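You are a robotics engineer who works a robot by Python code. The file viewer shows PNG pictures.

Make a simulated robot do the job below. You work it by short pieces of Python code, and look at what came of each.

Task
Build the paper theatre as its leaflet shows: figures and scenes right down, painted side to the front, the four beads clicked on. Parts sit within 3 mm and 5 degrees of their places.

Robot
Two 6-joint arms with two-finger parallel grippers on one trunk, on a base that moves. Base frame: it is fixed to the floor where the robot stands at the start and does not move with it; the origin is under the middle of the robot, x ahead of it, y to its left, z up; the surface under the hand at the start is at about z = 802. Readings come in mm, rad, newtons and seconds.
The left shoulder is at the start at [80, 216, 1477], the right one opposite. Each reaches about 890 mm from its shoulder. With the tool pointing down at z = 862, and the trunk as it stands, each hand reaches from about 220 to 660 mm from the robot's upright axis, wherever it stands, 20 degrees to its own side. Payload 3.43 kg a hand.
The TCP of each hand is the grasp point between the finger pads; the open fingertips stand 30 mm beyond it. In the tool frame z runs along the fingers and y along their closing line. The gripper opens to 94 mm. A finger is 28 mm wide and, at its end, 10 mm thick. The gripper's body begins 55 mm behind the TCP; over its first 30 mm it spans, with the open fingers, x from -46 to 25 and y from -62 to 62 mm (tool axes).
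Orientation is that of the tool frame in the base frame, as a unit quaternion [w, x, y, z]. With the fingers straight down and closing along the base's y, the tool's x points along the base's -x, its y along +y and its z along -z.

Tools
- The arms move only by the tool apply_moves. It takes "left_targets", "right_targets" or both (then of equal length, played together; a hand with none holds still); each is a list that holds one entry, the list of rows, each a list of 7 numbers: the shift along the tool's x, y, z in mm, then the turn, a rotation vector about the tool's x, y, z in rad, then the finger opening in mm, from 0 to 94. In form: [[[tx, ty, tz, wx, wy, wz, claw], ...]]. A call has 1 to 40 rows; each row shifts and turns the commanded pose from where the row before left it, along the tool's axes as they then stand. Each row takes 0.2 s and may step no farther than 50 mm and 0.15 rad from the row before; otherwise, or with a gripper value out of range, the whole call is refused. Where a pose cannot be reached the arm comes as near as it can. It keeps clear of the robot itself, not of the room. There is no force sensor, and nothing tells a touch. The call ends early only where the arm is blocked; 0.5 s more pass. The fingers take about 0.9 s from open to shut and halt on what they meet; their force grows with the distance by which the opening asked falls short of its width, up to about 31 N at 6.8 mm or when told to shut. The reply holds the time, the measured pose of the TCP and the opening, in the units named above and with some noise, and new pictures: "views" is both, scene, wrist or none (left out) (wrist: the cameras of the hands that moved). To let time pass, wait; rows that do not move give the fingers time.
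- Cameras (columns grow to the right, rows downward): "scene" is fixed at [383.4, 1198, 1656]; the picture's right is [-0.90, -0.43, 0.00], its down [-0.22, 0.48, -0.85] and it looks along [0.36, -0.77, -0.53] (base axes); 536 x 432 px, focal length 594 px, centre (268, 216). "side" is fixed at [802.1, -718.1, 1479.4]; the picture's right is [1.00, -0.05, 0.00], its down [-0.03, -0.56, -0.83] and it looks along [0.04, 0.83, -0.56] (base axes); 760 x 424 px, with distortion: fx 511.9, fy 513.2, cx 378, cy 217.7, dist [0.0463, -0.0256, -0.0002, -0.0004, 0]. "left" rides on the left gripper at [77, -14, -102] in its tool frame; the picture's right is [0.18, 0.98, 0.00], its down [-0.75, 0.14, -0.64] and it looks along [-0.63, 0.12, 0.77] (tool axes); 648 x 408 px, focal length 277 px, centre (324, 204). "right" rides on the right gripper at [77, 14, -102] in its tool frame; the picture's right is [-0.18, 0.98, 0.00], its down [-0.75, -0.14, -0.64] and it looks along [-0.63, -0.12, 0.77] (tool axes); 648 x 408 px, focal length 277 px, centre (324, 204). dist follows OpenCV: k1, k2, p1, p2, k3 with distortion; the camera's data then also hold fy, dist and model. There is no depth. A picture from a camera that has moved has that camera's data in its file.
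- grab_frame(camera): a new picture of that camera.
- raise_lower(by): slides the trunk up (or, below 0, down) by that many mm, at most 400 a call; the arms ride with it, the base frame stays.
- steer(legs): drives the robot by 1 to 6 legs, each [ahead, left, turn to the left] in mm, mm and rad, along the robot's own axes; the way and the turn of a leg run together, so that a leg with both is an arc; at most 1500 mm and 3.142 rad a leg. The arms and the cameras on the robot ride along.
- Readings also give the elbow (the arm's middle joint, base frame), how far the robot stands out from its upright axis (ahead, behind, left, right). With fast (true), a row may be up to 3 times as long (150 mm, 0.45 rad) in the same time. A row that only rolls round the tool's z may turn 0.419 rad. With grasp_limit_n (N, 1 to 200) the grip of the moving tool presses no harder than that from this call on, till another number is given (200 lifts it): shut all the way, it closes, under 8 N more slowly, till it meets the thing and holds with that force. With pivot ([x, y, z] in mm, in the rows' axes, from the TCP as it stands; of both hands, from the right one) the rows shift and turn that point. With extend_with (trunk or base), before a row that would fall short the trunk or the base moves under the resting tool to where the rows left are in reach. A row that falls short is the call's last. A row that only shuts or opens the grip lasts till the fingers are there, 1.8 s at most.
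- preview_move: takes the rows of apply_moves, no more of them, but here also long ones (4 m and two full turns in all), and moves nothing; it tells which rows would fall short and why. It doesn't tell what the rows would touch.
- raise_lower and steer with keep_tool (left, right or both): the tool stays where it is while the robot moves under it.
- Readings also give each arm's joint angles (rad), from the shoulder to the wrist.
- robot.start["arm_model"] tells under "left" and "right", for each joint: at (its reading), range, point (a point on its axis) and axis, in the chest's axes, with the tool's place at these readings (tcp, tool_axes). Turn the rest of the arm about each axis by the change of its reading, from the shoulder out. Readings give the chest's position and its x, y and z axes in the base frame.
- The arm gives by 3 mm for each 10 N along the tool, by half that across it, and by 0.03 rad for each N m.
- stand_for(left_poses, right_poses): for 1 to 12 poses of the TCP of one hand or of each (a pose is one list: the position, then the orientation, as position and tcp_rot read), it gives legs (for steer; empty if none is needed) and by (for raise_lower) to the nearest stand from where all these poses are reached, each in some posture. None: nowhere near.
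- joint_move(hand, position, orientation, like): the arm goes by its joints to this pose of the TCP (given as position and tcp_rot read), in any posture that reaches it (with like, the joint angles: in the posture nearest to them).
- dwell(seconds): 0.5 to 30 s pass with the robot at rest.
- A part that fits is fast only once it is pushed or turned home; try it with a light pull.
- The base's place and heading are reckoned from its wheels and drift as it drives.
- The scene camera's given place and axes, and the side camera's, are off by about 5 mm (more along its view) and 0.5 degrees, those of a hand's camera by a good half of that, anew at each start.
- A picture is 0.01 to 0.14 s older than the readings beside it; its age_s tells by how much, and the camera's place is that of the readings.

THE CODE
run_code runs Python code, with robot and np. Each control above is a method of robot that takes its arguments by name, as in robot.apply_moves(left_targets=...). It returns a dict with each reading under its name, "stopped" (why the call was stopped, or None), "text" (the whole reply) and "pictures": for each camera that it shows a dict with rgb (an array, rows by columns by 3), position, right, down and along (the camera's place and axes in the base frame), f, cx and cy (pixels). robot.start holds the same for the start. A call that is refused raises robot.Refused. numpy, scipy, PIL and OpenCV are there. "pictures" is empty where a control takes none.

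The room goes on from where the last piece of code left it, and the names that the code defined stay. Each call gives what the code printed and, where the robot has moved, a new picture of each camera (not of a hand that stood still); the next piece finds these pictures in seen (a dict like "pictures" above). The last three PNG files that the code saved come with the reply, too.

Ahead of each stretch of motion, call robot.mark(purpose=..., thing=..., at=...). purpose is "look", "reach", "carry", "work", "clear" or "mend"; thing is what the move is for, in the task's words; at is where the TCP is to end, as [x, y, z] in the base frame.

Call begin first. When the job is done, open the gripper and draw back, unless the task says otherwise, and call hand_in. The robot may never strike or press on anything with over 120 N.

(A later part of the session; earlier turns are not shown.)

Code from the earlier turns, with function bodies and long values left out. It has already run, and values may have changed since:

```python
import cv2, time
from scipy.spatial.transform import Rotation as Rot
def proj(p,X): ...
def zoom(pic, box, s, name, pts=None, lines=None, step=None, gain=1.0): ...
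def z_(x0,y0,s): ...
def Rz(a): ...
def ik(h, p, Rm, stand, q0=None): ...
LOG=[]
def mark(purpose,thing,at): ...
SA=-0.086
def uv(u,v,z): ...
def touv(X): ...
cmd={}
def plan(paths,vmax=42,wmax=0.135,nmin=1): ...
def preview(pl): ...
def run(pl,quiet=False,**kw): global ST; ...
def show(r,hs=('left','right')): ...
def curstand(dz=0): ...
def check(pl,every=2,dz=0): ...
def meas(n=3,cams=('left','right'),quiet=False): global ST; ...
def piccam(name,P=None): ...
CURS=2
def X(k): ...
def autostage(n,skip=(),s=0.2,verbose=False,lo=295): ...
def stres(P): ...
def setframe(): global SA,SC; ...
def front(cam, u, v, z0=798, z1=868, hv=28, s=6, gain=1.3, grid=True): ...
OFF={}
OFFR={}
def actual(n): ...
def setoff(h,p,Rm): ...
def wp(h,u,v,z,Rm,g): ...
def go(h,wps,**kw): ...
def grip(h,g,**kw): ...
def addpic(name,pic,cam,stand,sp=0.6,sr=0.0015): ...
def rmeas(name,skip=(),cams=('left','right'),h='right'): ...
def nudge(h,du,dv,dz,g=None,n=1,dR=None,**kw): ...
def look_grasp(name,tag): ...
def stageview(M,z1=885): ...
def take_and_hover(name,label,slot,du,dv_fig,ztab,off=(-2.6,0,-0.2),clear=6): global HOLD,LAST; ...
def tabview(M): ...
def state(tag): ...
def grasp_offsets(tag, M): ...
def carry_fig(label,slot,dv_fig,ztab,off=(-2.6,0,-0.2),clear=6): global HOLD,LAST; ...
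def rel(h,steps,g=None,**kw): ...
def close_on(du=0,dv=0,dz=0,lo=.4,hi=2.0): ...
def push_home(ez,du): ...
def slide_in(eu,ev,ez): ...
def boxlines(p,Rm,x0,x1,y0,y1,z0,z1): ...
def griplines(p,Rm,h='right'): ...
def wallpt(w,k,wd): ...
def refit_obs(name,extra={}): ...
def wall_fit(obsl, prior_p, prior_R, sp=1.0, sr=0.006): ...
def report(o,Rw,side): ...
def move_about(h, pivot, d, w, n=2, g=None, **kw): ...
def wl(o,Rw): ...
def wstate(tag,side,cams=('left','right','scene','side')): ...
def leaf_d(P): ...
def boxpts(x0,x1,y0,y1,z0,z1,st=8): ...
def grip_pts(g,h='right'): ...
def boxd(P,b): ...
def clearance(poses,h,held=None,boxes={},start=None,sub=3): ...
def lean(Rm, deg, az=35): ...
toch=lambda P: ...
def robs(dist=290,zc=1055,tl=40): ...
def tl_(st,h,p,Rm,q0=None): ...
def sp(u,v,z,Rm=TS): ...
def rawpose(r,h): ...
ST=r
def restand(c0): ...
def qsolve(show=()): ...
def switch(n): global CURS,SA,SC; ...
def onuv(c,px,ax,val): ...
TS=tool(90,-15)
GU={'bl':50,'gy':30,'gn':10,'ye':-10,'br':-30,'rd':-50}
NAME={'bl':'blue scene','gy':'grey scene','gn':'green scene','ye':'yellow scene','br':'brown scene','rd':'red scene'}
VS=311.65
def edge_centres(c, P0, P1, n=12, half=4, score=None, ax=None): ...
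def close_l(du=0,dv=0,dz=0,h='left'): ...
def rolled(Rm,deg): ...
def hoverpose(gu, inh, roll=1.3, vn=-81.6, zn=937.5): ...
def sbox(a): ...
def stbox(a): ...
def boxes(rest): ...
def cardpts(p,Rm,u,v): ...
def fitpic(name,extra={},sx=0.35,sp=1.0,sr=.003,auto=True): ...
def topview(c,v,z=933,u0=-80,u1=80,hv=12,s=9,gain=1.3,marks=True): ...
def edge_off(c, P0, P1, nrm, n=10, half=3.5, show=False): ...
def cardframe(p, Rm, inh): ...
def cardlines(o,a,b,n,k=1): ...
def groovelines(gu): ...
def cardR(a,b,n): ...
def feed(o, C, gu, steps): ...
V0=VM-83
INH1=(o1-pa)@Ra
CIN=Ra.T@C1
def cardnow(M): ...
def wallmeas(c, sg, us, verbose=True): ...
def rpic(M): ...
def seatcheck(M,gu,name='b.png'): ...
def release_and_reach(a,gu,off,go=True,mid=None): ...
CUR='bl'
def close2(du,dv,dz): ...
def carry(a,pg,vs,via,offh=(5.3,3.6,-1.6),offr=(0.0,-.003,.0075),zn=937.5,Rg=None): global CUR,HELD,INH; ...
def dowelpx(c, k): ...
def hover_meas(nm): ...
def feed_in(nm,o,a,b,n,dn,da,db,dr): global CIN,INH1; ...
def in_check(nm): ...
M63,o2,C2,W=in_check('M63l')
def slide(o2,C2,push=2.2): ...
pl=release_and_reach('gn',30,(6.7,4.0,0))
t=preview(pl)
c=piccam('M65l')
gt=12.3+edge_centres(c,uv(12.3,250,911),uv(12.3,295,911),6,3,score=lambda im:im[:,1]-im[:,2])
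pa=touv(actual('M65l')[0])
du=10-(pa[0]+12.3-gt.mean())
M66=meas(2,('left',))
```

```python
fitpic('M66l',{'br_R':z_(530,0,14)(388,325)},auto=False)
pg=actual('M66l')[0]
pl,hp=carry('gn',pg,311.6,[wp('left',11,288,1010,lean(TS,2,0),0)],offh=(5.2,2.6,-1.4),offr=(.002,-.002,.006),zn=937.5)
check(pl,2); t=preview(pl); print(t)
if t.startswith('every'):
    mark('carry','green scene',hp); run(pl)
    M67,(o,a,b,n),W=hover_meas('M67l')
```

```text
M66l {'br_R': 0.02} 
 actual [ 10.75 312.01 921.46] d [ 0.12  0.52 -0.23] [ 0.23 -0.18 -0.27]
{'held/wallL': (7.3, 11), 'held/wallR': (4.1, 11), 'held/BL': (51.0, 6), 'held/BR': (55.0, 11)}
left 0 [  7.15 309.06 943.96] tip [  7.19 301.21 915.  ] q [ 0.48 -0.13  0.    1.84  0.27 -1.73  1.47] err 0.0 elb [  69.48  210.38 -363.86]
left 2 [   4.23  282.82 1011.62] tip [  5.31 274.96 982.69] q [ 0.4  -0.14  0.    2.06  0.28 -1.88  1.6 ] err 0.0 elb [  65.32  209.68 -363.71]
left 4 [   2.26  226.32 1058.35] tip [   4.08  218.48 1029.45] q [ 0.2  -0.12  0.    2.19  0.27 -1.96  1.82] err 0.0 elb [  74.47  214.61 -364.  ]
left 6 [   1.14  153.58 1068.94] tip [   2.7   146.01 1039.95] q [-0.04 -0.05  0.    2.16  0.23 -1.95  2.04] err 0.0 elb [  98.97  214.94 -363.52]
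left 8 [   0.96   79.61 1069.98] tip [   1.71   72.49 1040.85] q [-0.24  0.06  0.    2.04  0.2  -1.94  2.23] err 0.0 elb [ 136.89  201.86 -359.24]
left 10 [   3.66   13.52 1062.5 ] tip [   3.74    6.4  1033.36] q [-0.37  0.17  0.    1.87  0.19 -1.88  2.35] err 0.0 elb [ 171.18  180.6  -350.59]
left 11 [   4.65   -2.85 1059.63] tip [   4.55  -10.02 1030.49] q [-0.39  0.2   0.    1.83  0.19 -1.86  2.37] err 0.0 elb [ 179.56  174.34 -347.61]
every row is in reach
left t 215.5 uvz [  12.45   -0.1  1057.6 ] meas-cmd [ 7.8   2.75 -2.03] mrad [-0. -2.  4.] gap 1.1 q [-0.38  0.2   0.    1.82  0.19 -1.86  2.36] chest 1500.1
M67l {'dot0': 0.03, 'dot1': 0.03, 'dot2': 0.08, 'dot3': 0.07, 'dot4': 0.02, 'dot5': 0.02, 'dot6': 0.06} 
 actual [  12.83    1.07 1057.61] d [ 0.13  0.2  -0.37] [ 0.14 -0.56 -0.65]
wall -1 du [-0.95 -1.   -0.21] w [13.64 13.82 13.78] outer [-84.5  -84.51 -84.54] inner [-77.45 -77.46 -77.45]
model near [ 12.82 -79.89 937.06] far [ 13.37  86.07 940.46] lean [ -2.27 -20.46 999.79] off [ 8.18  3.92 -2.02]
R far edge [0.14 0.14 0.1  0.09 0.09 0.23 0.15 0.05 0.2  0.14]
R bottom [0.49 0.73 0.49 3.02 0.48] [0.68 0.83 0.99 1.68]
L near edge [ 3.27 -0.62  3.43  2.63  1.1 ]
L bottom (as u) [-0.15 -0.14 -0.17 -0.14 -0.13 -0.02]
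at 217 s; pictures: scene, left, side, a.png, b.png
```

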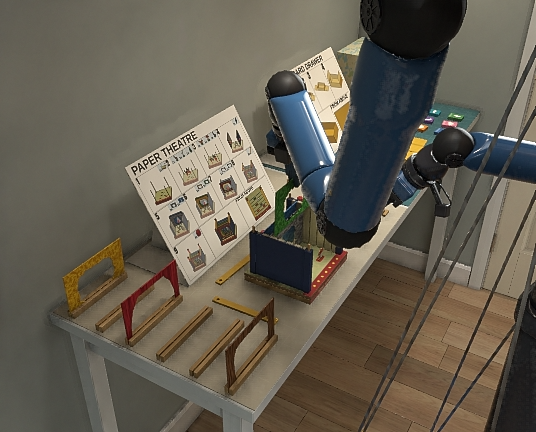

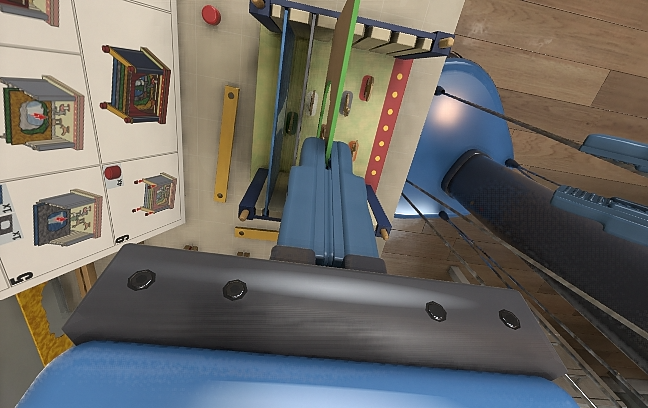

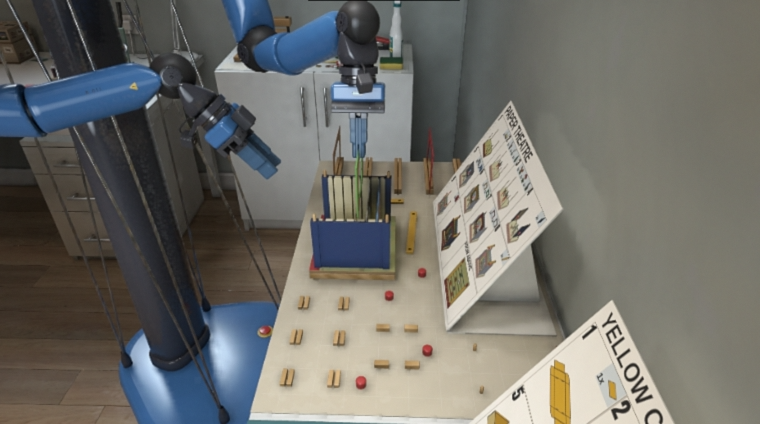

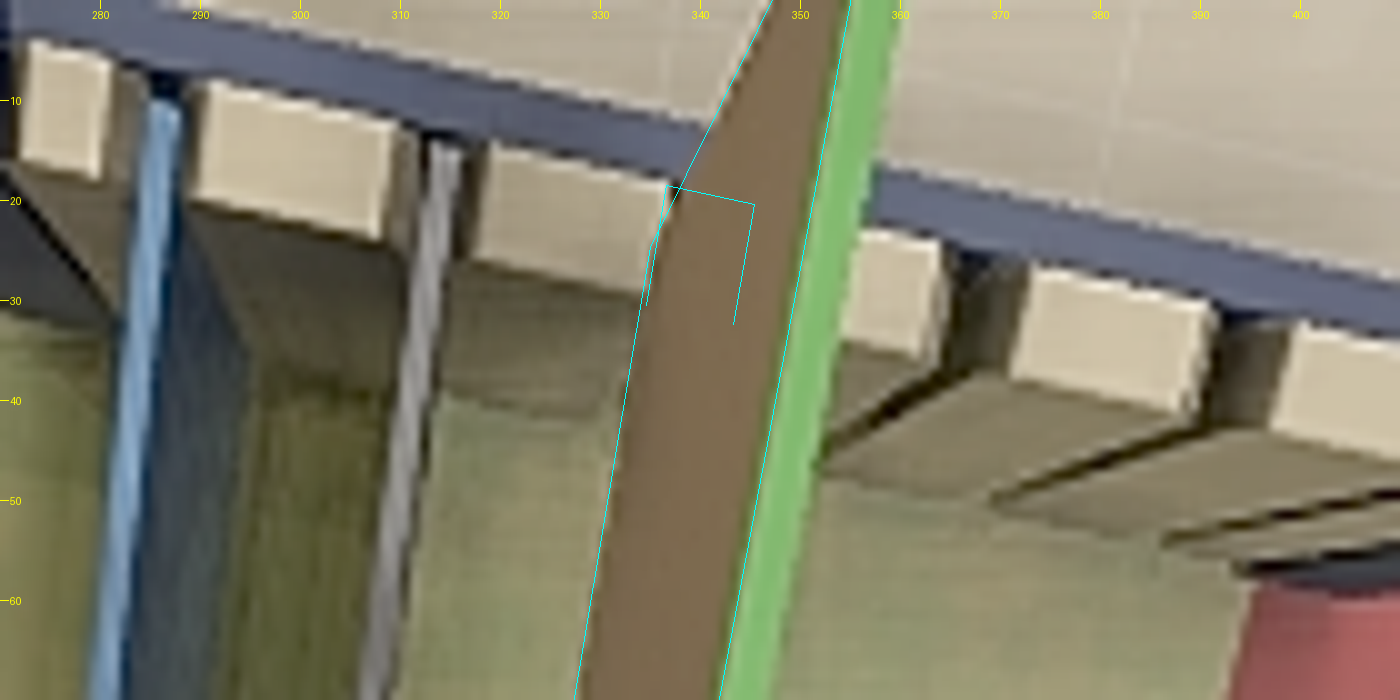

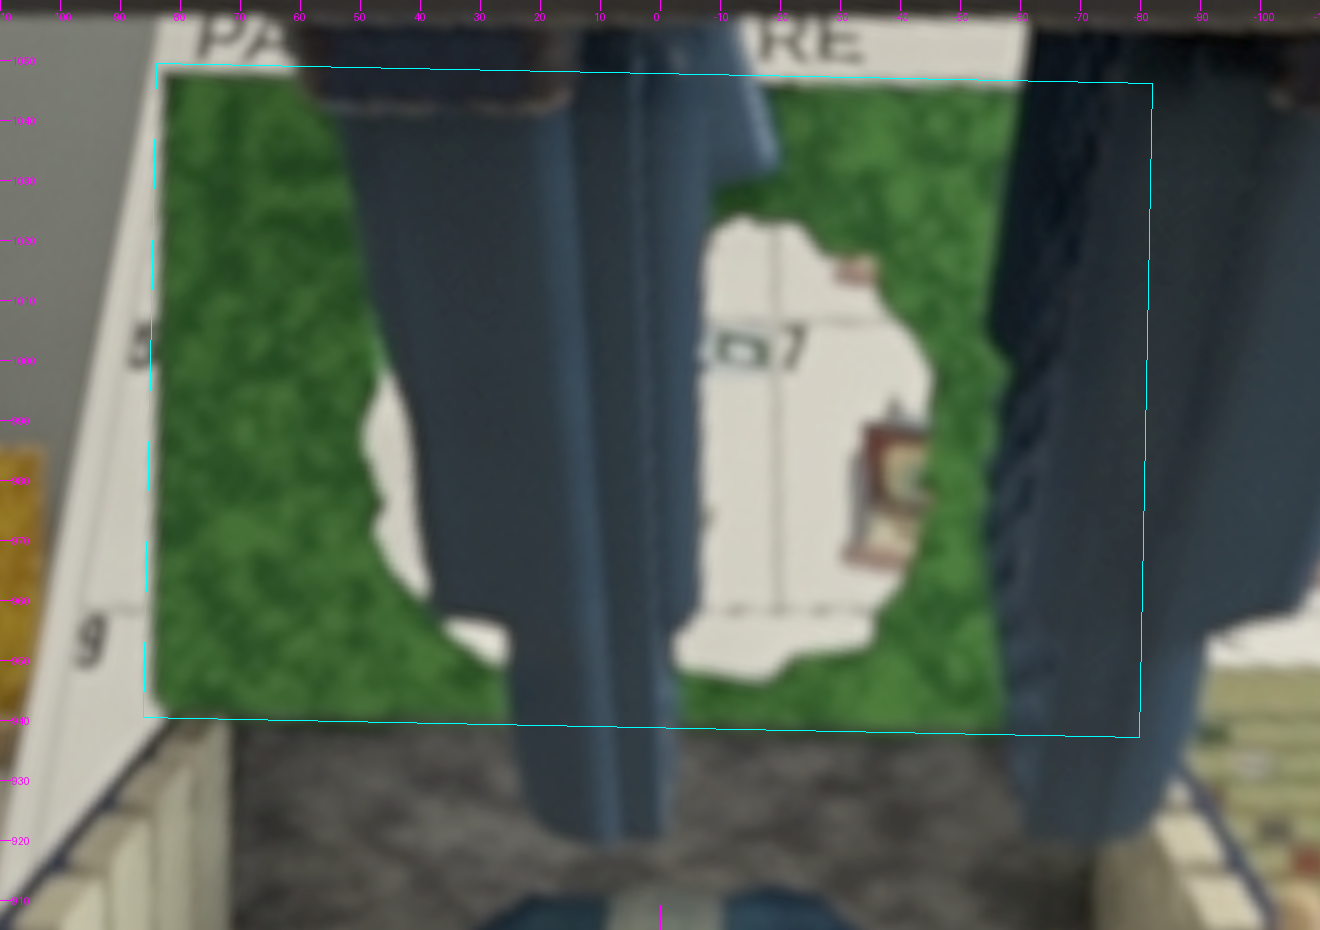

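```python
wallmeas(rpic(M67),1,[-40,-20,0])
VM=0.6; V0=VM-83
def feed_in(nm,o,a,b,n,dn,da,db,dr):
    global INH1,CIN
    gu=GU[CUR]; o1=o+dn*n+da*a+db*b; C1=Rot.from_rotvec(n*dr).as_matrix()@cardR(a,b,n)
    ro=np.arcsin(C1[2,1]); z0=o1[2]
    pl=feed(o1,C1,gu-.1,[(V0+1.0,min(z0-.3,935.8),ro),(V0+0.6,933.5,ro),(V0+0.2,930.5,.018),(V0-0.3,926,.008),(V0,916,0)])
    print('start near',touv(o1),'roll',ro,[touv(p[0])-touv(cmd['left'][0]) for p in pl['left']][0])
    pa,Ra=actual(nm); INH1=(o1-pa)@Ra; CIN=Ra.T@C1
    mark('carry',NAME[CUR],uv(gu,2,1034)); run(pl)
feed_in('M67l',o,a,b,n,0.7,0.4,-0.6,-0.002)
M68,o2,C2,W=in_check('M68l')
```

```text
wall 1 du [ 0.49  0.01 -0.36] w [14.42 15.18 12.79] outer [85.8  85.78 85.83] inner [78.95 78.61 78.06]
start near [ 13.52 -79.48 936.47] roll 0.018469752108157007 [-3.61 -1.95 -0.65]
left t 218.3 uvz [   7.25    1.04 1037.9 ] meas-cmd [6.21 4.58 0.16] mrad [-1. -8.  1.] gap 1.1 q [-0.38  0.17  0.    1.79  0.2  -1.78  2.35] chest 1500.1
M68l {'dot0': 0.08, 'dot1': 0.06, 'dot2': 0.02, 'dot3': 0.07, 'dot4': 0.06, 'dot5': 0.03, 'dot6': 0.05} 
 actual [   7.84    0.26 1037.22] d [-0.14  0.12 -0.54] [ 0.51 -0.14  1.31]
wall -1 du [-0.9  -1.04 -0.05] w [13.37 13.84 14.18] outer [-84.45 -84.44 -84.45] inner [-77.38 -77.39 -77.34]
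near [  8.92 -82.51 917.59] far [  8.97  83.49 917.6 ] top near [   8.55  -82.51 1026.59] off [ 6.8   3.8  -0.52]
R far edge [-0.43 -0.35 -0.35 -0.37 -0.36 -0.21 -0.37]
R top [-0.35 -0.35 -0.37] [-0.16 -0.17]
at 219 s; pictures: scene, left, side, a.png, b.png
```

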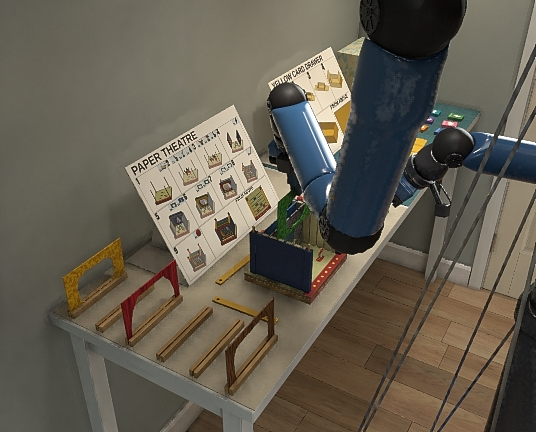

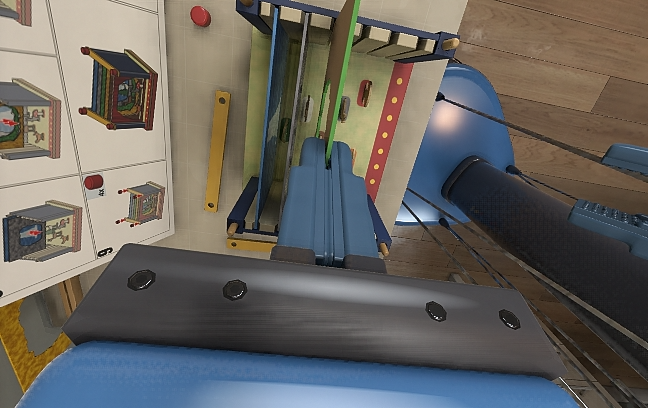

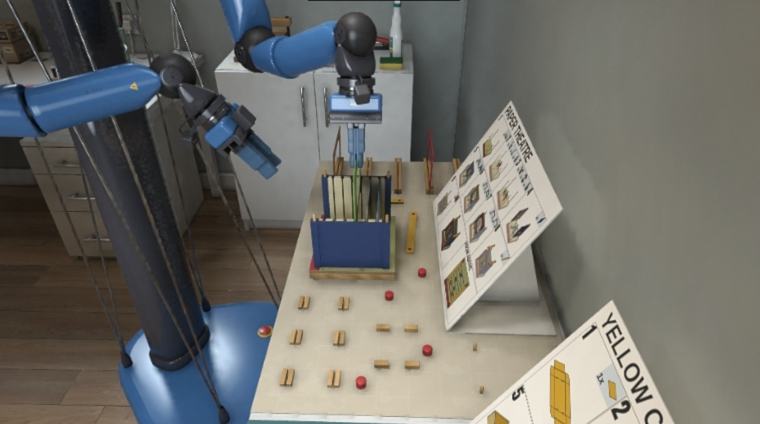

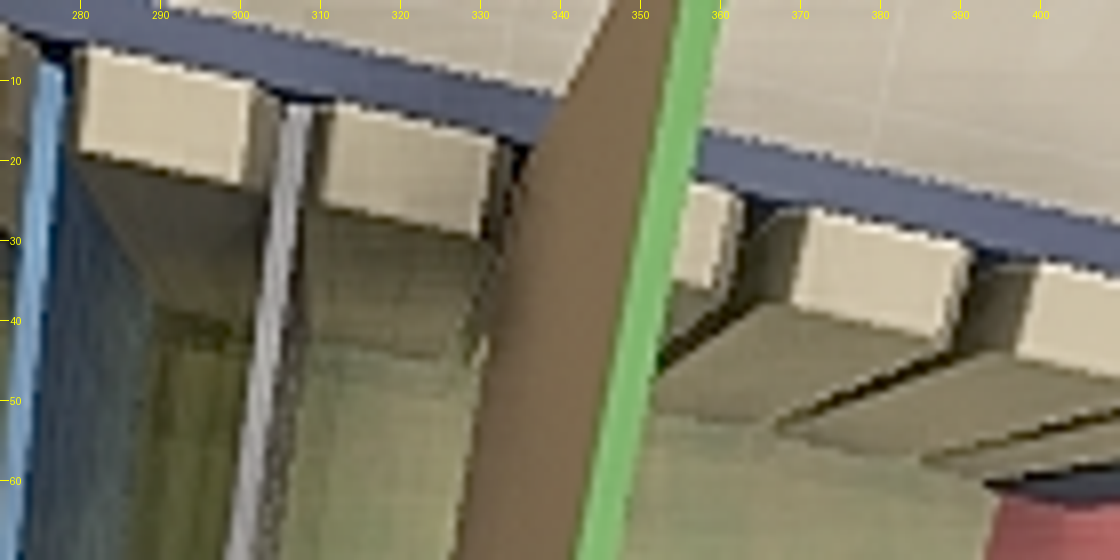

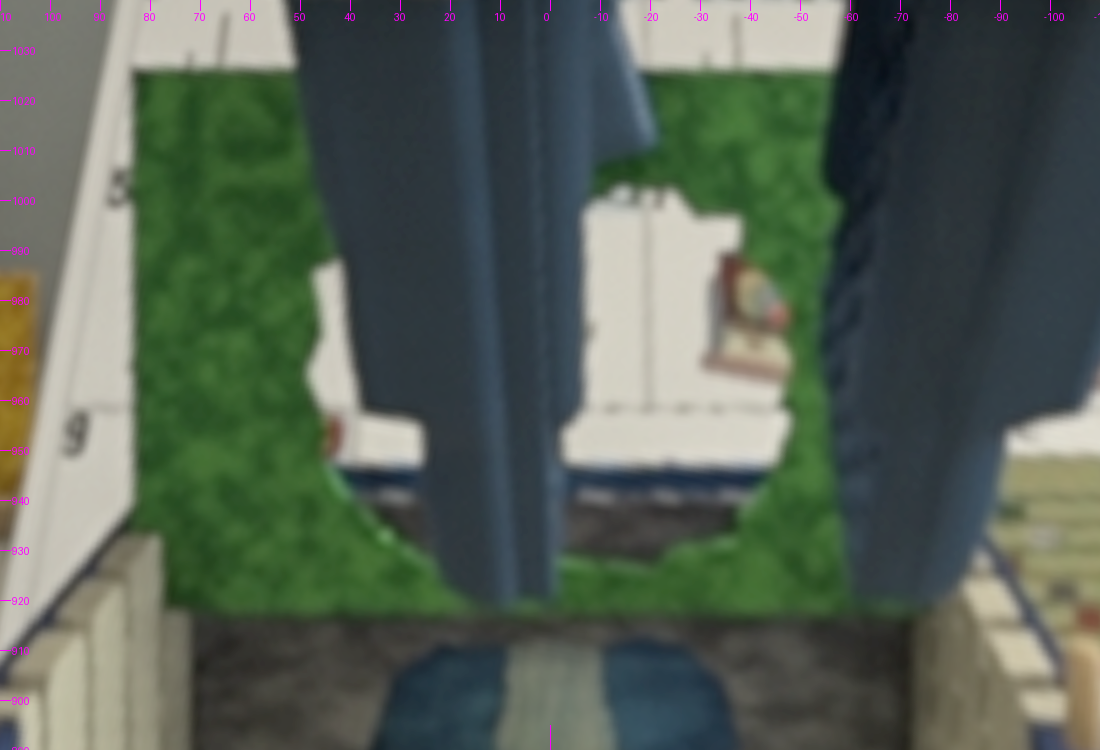

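```python
M69=slide(o2,C2)
sY=curstand()
print(sY)
for dz in (0,-60,-90,-120):
    st=(sY[0],sY[1],sY[2],sY[3]+dz); q=np.array(ST['left_joint angles'],float); print('dz',dz)
    for P in [(327,311.6,1000),(327,311.6,920.5),(327,311.6,1045),(250,311.6,1045),(170,300,1048)]:
        p,Rm,_=wp('left',*P,TS,0); q,e=ik('left',p,Rm,st,q); print('   ',P,q,round(e,1))
```

```text
left t 220.7 uvz [  8.18  -0.7  943.8 ] meas-cmd [5.77 2.72 2.43] mrad [ -1. -11.   1.] gap 1.1 q [-0.38  0.14  0.    1.53  0.19 -1.5   2.3 ] chest 1499.2
z blocked by 2.5151344499054176 chest 1499.5
top z right [934.27 934.21 934.25 934.35] left [933.1 933.8]
(372.7, 345.7, np.float64(-0.4133609300112181), 1499.5)
dz 0
    (327, 311.6, 1000) [ 0.41  1.02  0.    0.22  0.28 -1.26  1.41] 6.0
    (327, 311.6, 920.5) [ 0.4   0.91  0.    0.22  0.28 -1.1   1.39] 39.0
    (327, 311.6, 1045) [ 0.41  0.91  0.    0.58  0.26 -1.51  1.48] 0.0
    (250, 311.6, 1045) [ 0.42  0.57  0.    1.21  0.27 -1.79  1.55] 0.0
    (170, 300, 1048) [ 0.41  0.34  0.    1.59  0.28 -1.94  1.6 ] 0.0
dz -60
    (327, 311.6, 1000) [ 0.41  0.89  0.    0.66  0.26 -1.58  1.5 ] 0.0
    (327, 311.6, 920.5) [ 0.41  0.99  0.    0.22  0.28 -1.22  1.41] 13.4
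    (327, 311.6, 1045) [ 0.41  0.88  0.    0.83  0.27 -1.73  1.54] 0.0
    (250, 311.6, 1045) [ 0.42  0.6   0.    1.34  0.28 -1.95  1.6 ] 0.0
    (170, 300, 1048) [ 0.4   0.37  0.    1.69  0.3  -2.01  1.65] 23.8
dz -90
    (327, 311.6, 1000) [ 0.41  0.88  0.    0.78  0.26 -1.68  1.53] 0.0
    (327, 311.6, 920.5) [ 0.41  1.03  0.    0.22  0.27 -1.28  1.42] 2.2
    (327, 311.6, 1045) [ 0.41  0.89  0.    0.91  0.27 -1.81  1.56] 0.0
    (250, 311.6, 1045) [ 0.42  0.63  0.    1.38  0.29 -2.01  1.62] 5.7
    (170, 300, 1048) [ 0.4   0.38  0.    1.72  0.32 -2.01  1.67] 44.0
dz -120
    (327, 311.6, 1000) [ 0.41  0.88  0.    0.87  0.27 -1.77  1.55] 0.0
    (327, 311.6, 920.5) [ 0.41  0.92  0.    0.55  0.26 -1.49  1.48] 0.0
    (327, 311.6, 1045) [ 0.41  0.91  0.    0.97  0.28 -1.88  1.58] 0.0
    (250, 311.6, 1045) [ 0.42  0.66  0.    1.38  0.3  -2.01  1.63] 24.6
    (170, 300, 1048) [ 0.4   0.4   0.    1.75  0.33 -2.01  1.69] 63.6
at 222 s; pictures: scene, left, side, b.png, a.png
```

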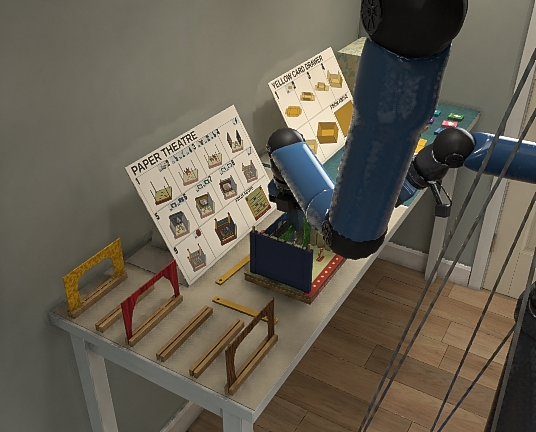

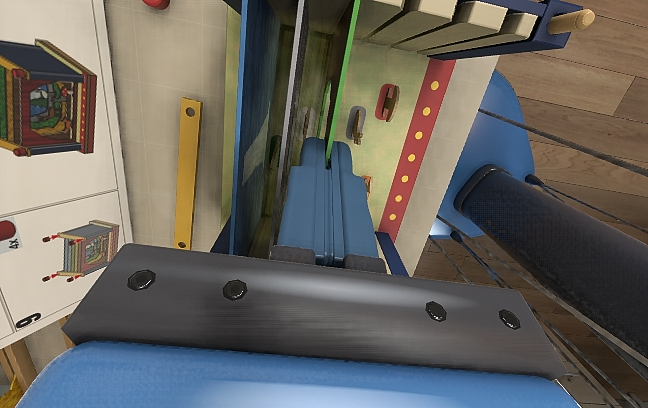

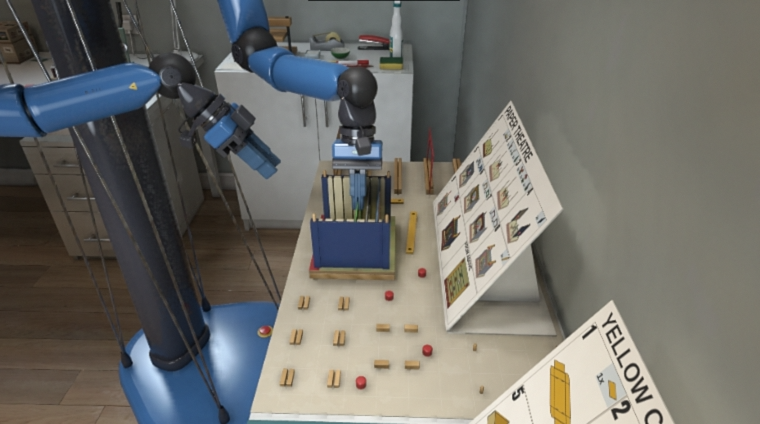

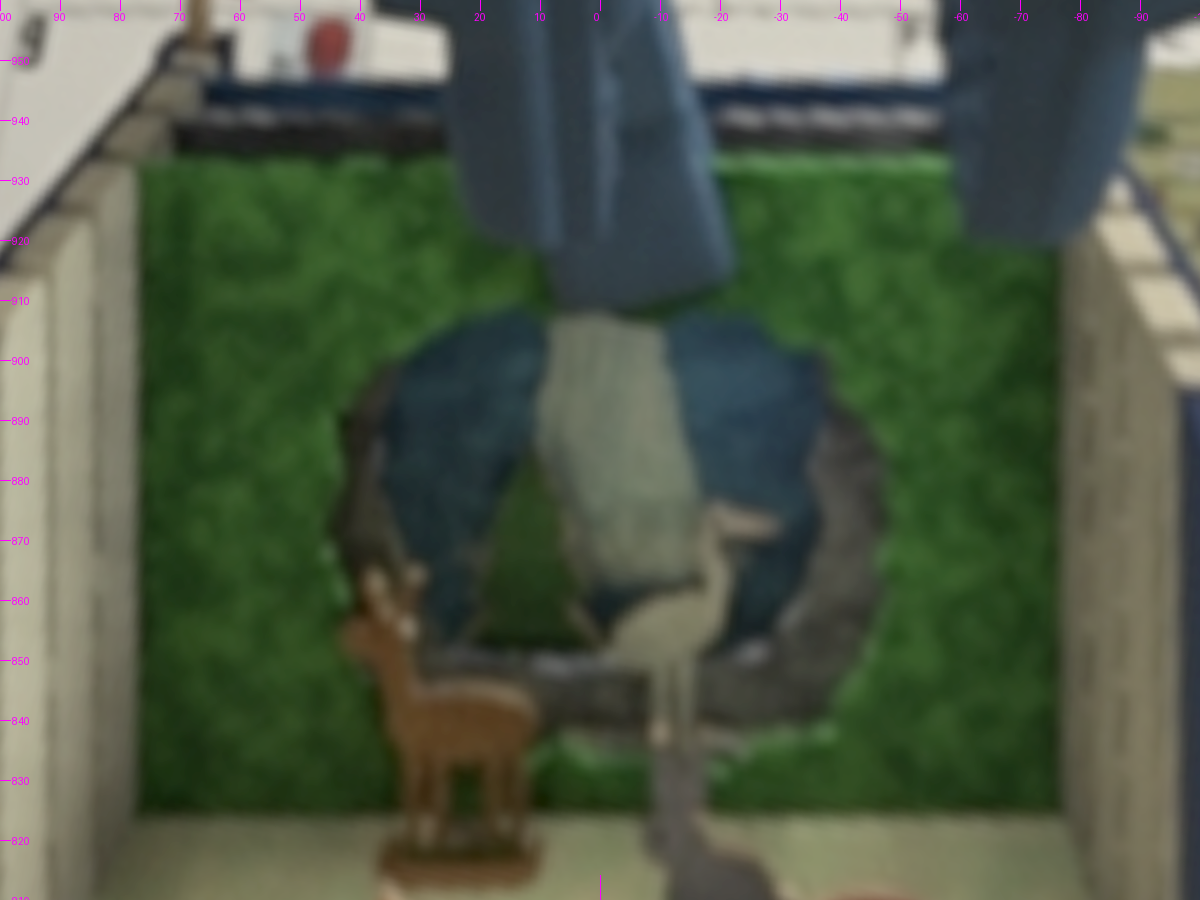

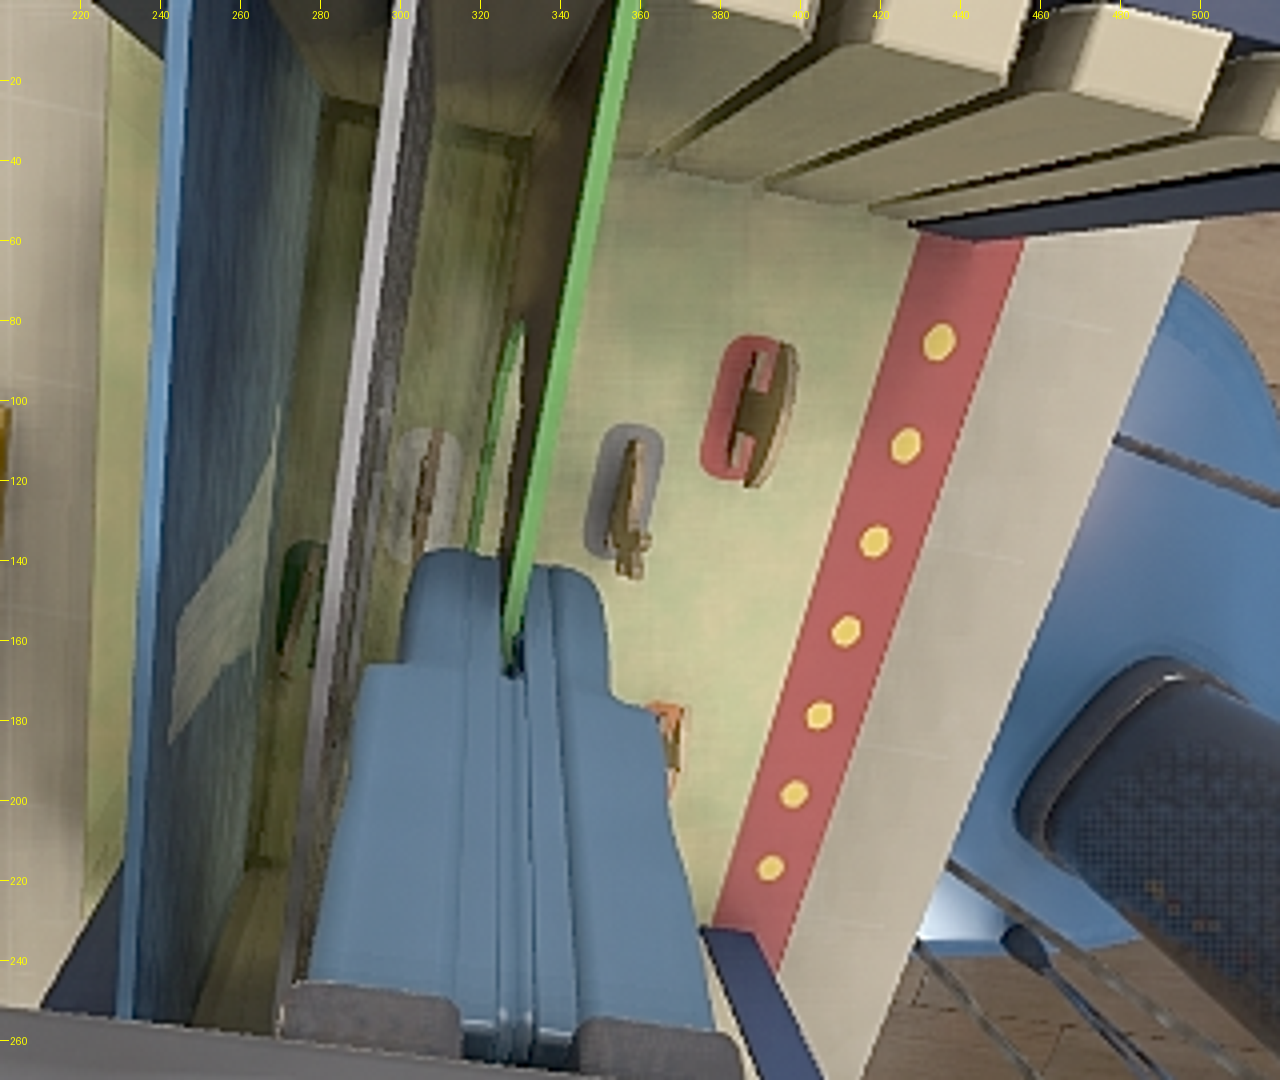

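```python
Sx=meas(4,('scene','side'),quiet=True)
cS=piccam('S'); cS['rgb']=Sx['scene']['rgb']
# cross-section through the skirting: sample along v at constant (u,z)
def prof(c,pts,dv=np.linspace(-25,25,11)):
    G=np.array([[uv(u,v+d,z) for d in dv] for u,v,z in pts]).reshape(-1,3); q=(proj(c,G)-.5).astype(np.float32)
    return cv2.remap(c['rgb'].astype(np.float32),q[None,:,0],q[None,:,1],cv2.INTER_LINEAR)[0].reshape(len(pts),len(dv),3).mean(1)
o=touv(cS['position'])
us=np.arange(350,480,2.); P=prof(cS,[(u,-40-(u-370)*1.2,0) for u in us])
for u,p in zip(us,P): print(int(u),np.round(p).astype(int),end=' | ')
print(o)
zoom(cS,(150,390,215,432),18,'a.png',gain=1.8)
```

```text
350 [70 55 39] | 352 [70 56 40] | 354 [70 55 40] | 356 [68 54 39] | 358 [67 53 38] | 360 [64 51 36] | 362 [61 48 34] | 364 [60 47 34] | 366 [59 47 34] | 368 [58 46 33] | 370 [53 42 30] | 372 [53 43 32] | 374 [62 53 42] | 376 [74 66 56] | 378 [77 69 60] | 380 [80 73 63] | 382 [83 76 66] | 384 [86 79 69] | 386 [90 83 73] | 388 [93 87 76] | 390 [95 89 78] | 392 [97 90 80] | 394 [98 93 82] | 396 [100  94  84] | 398 [100  95  85] | 400 [100  96  86] | 402 [101  97  88] | 404 [102  98  89] | 406 [103 100  91] | 408 [103 100  92] | 410 [103 101  93] | 412 [103 102  94] | 414 [103 102  96] | 416 [103 103  96] | 418 [103 104  97] | 420 [103 104  98] | 422 [104 105  99] | 424 [104 106 100] | 426 [104 106 100] | 428 [103 105 100] | 430 [103 105  99] | 432 [103 105  99] | 434 [104 106 100] | 436 [105 107 101] | 438 [106 107 101] | 440 [107 108 102] | 442 [108 109 102] | 444 [109 109 103] | 446 [108 108 101] | 448 [106 106  98] | 450 [106 105  97] | 452 [109 108 100] | 454 [110 109 100] | 456 [109 107  97] | 458 [110 107  97] | 460 [112 108  98] | 462 [114 110  99] | 464 [113 108  96] | 466 [111 106  93] | 468 [111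 105  92] | 470 [114 108  94] | 472 [115 108  94] | 474 [110 103  88] | 476 [99 90 75] | 478 [90 80 63] | [-506.35  999.45 1659.69]
at 224 s; pictures: scene, side, a.png
```

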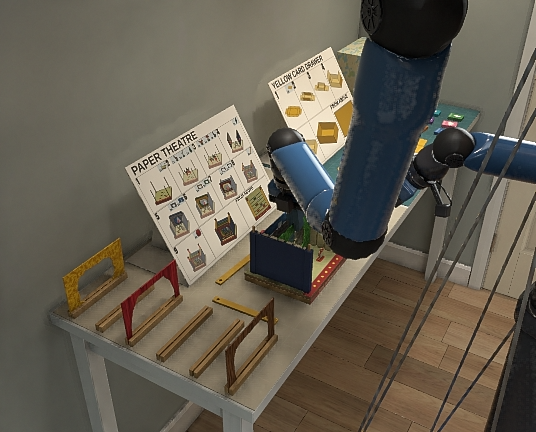

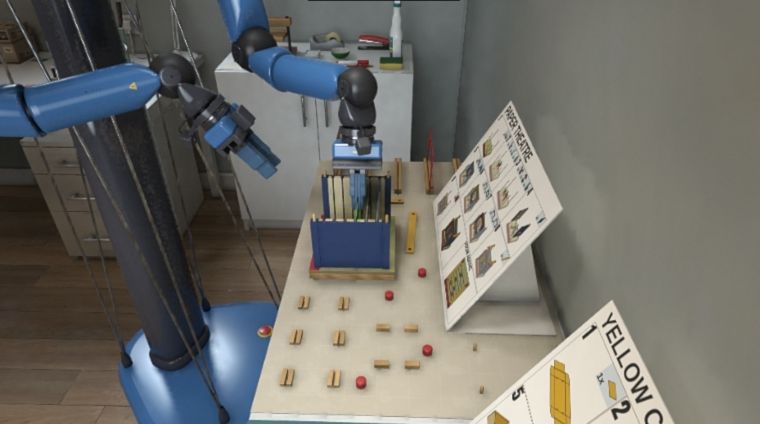

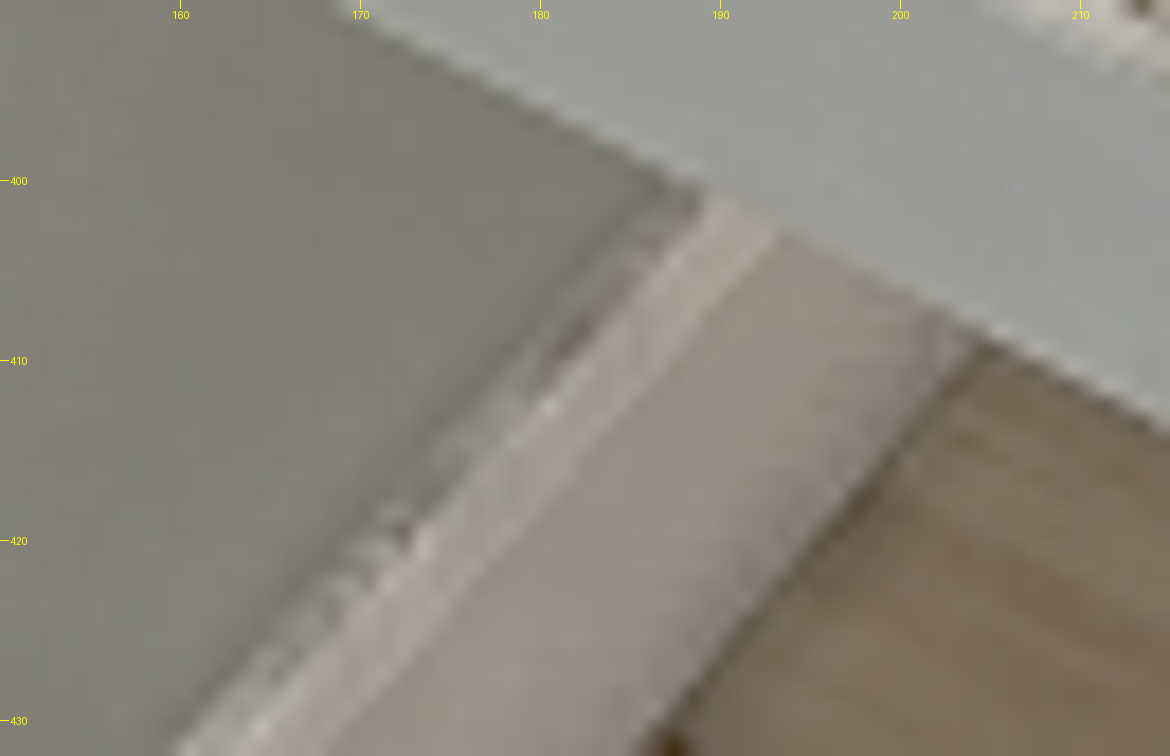

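```python
REST=['br','rd','ye']; TY=lean(TS,1.2,0)
p0,R0_=cmd['left']; mark('clear','green scene',uv(10,2,990))
run({'left':[(p0+[0,0,2.6],R0_,0),(p0+[0,0,2.6],R0_,9.5)]},quiet=True); print(ST['left_finger_gap'])
p1=cmd['left'][0]
OFF['left']=Rz(SA)@np.array([7.5,2.0,1.0]); OFFR['left']=Rot.from_rotvec(Rz(SA)@[.001,.001,.002]).as_matrix()
pl=plan({'left':[(p1+[0,0,30],R0_,9.5),(p1+Rz(SA)@[0,8,48],R0_,10),wp('left',120,190,1025,TS,18),wp('left',270,295,1043,TY,18),wp('left',326,VS,1045,TY,18)]},vmax=42)
B=boxes(['br','rd']); B['placed']=(29,52,-83,83,823,932.4); B['room']=(385,500,-500,900,0,2000)
clearance(pl['left'],'left',None,B); check(pl,3); t=preview(pl); print(t)
if t.startswith('every') and ST['left_finger_gap']>7:
    mark('reach','yellow scene',uv(327,VS,1045)); run(pl)
    M70=meas(2,('left','side')); addpic('M70l',M70['left'],'left',CURS)
    zoom(piccam('M70l'),(280,0,648,260),4,'a.png',gain=1.3,pts=[X('ye_R'),X('ye_L'),X('rd_R'),X('rd_L'),X('railB_h2')])
```

```text
10.2
{'hand/leaflet': (59.7, 9), 'hand/wallL': (45.0, 3), 'hand/wallR': (53.3, 0), 'hand/BL': (33.9, 3), 'hand/placed': (4.5, 0), 'hand/room': (10.0, 13)}
left 0 [  2.41  -3.43 967.97] tip [  2.17 -11.13 938.97] q [-0.39  0.14  0.    1.61  0.2  -1.58  2.32] err 0.0 elb [ 160.38  182.11 -353.38]
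left 3 [  37.84   87.29 1012.94] tip [ 37.67  79.56 983.95] q [-0.15  0.09  0.    1.81  0.24 -1.78  2.13] err 0.0 elb [ 148.78  204.93 -357.25]
left 6 [ 108.44  183.55 1023.27] tip [108.44 175.76 994.3 ] q [ 0.13  0.18  0.    1.73  0.27 -1.85  1.86] err 0.0 elb [ 181.32  229.47 -349.27]
left 9 [ 199.47  259.99 1036.75] tip [ 199.92  252.19 1007.79] q [ 0.32  0.41  0.    1.44  0.27 -1.82  1.66] err 0.0 elb [ 248.47  272.48 -317.49]
left 12 [ 301.    305.48 1043.57] tip [ 301.62  297.68 1014.61] q [ 0.4   0.76  0.    0.87  0.26 -1.62  1.52] err 0.0 elb [ 333.22  324.14 -237.68]
left 13 [ 318.5   309.65 1044.  ] tip [ 319.12  301.86 1015.04] q [ 0.41  0.85  0.    0.69  0.26 -1.54  1.49] err 0.0 elb [ 351.38  333.54 -211.75]
every row is in reach
left t 228.9 uvz [ 322.46  312.26 1047.6 ] meas-cmd [3.96 2.61 3.6 ] mrad [ 1. -3.  6.] gap 18.4 q [ 0.41  0.87  0.    0.67  0.26 -1.53  1.49] chest 1499.6
left uvz [ 322.97  312.1  1046.77] meas-cmd [4.47 2.45 2.77] mrad [ 0.5 -2.7  6.1] sd [0.3  1.39 0.38] gap 18.4 chest 1499.6
right uvz [-168.66  -21.28 1027.5 ] meas-cmd [-1.19  2.87 -0.16] mrad [ 3.  -2.2 -3.7] sd [0.05 0.   0.  ] gap 24.4 chest 1499.6
at 230 s; pictures: scene, left, side, a.png
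```

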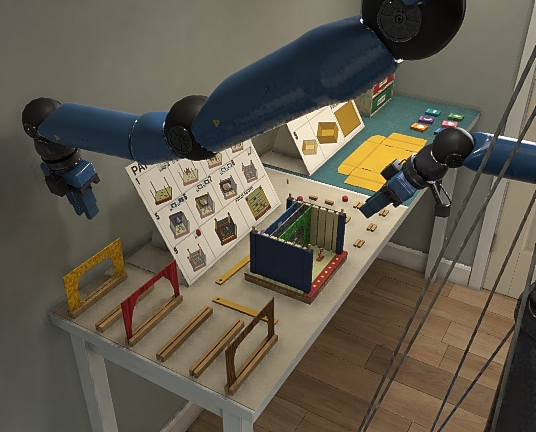

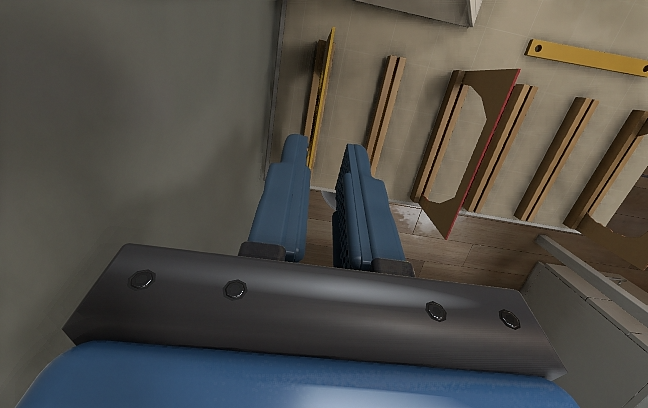

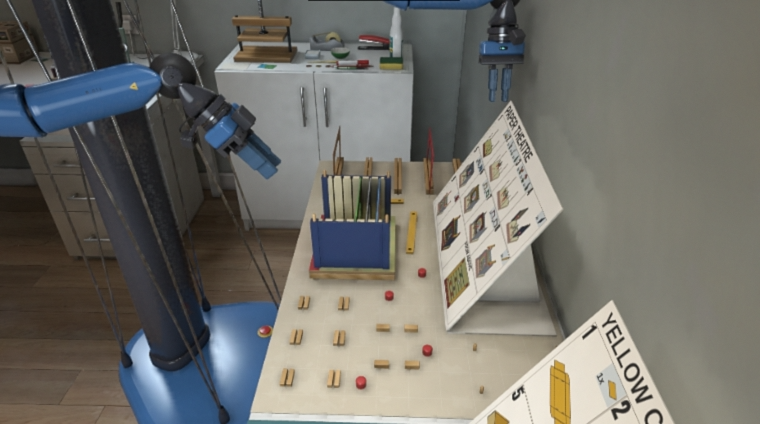

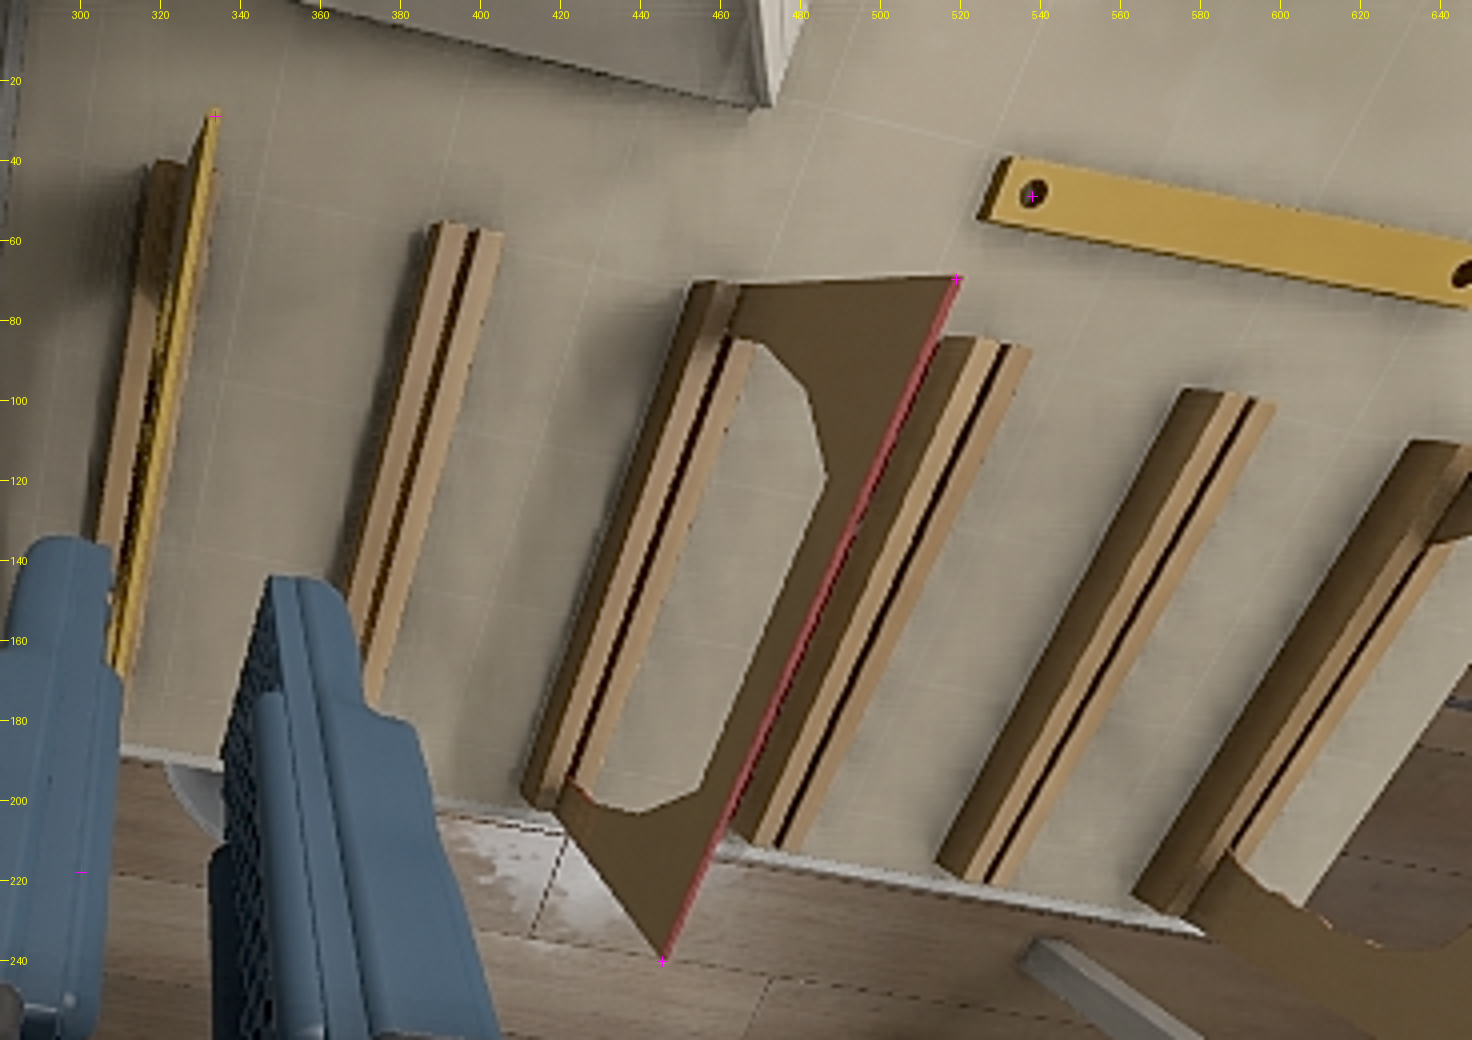

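```python
f=z_(280,0,4)
fitpic('M70l',{'rd_R':f(958,276),'rd_L':f(664,960),'railB_h2':f(1034,192)},auto=False)
c=piccam('M70l'); yt=327.5+edge_centres(c,uv(327.5,240,911),uv(327.5,320,911),6,3,score=lambda im:im[:,0]+im[:,1]-im[:,2]); print(yt,onuv(c,f(215,108),2,911))
pa=touv(actual('M70l')[0])
if abs(yt.mean()-pa[0]-.4)<6:
    mark('reach','yellow scene',uv(pa[0],pa[1],920.5))
    by=float(920.8-pa[2]); r=robot.raise_lower(by=by); ST=r; LOG.append(r)
    for h in cmd: cmd[h]=(cmd[h][0]+[0,0,by],cmd[h][1])
    show(r)
    M71=meas(2,('left',)); addpic('M71l',M71['left'],'left',CURS)
    zoom(piccam('M71l'),(280,0,648,260),4,'a.png',gain=1.3,pts=[X('ye_R'),X('rd_R'),X('railB_h2')])
```

```text
M70l {'rd_R': 0.08, 'rd_L': 0.07, 'railB_h2': 0.19} 
 actual [ 322.81  312.27 1046.48] d [-0.16  0.16 -0.29] [ 1.37 -0.01 -1.87]
[326.93 326.95 326.94 326.92 327.03 327.07] [327.17 228.07 911.  ]
left t 232.1 uvz [323.26 310.91 921.1 ] meas-cmd [4.76 1.26 2.78] mrad [ 1. -3.  6.] gap 18.4 q [ 0.41  0.87  0.    0.67  0.26 -1.53  1.49] chest 1373.3
right t 232.1 uvz [-167.35  -22.19  903.3 ] meas-cmd [0.13 1.96 1.32] mrad [ 4. -2. -1.] gap 24.4 q [-0.75 -0.57  0.    2.29 -0.28 -1.08  0.45] chest 1373.3
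left uvz [323.62 311.04 921.34] meas-cmd [5.12 1.39 3.02] mrad [ 1.5 -3.1  6.1] sd [0.17 0.11 0.44] gap 18.4 chest 1373.3
right uvz [-167.2   -22.18  902.95] meas-cmd [0.28 1.97 0.97] mrad [ 3.  -2.2 -3.7] sd [0.05 0.   0.05] gap 24.4 chest 1373.3
at 233 s; pictures: scene, right, left, side, a.png
```

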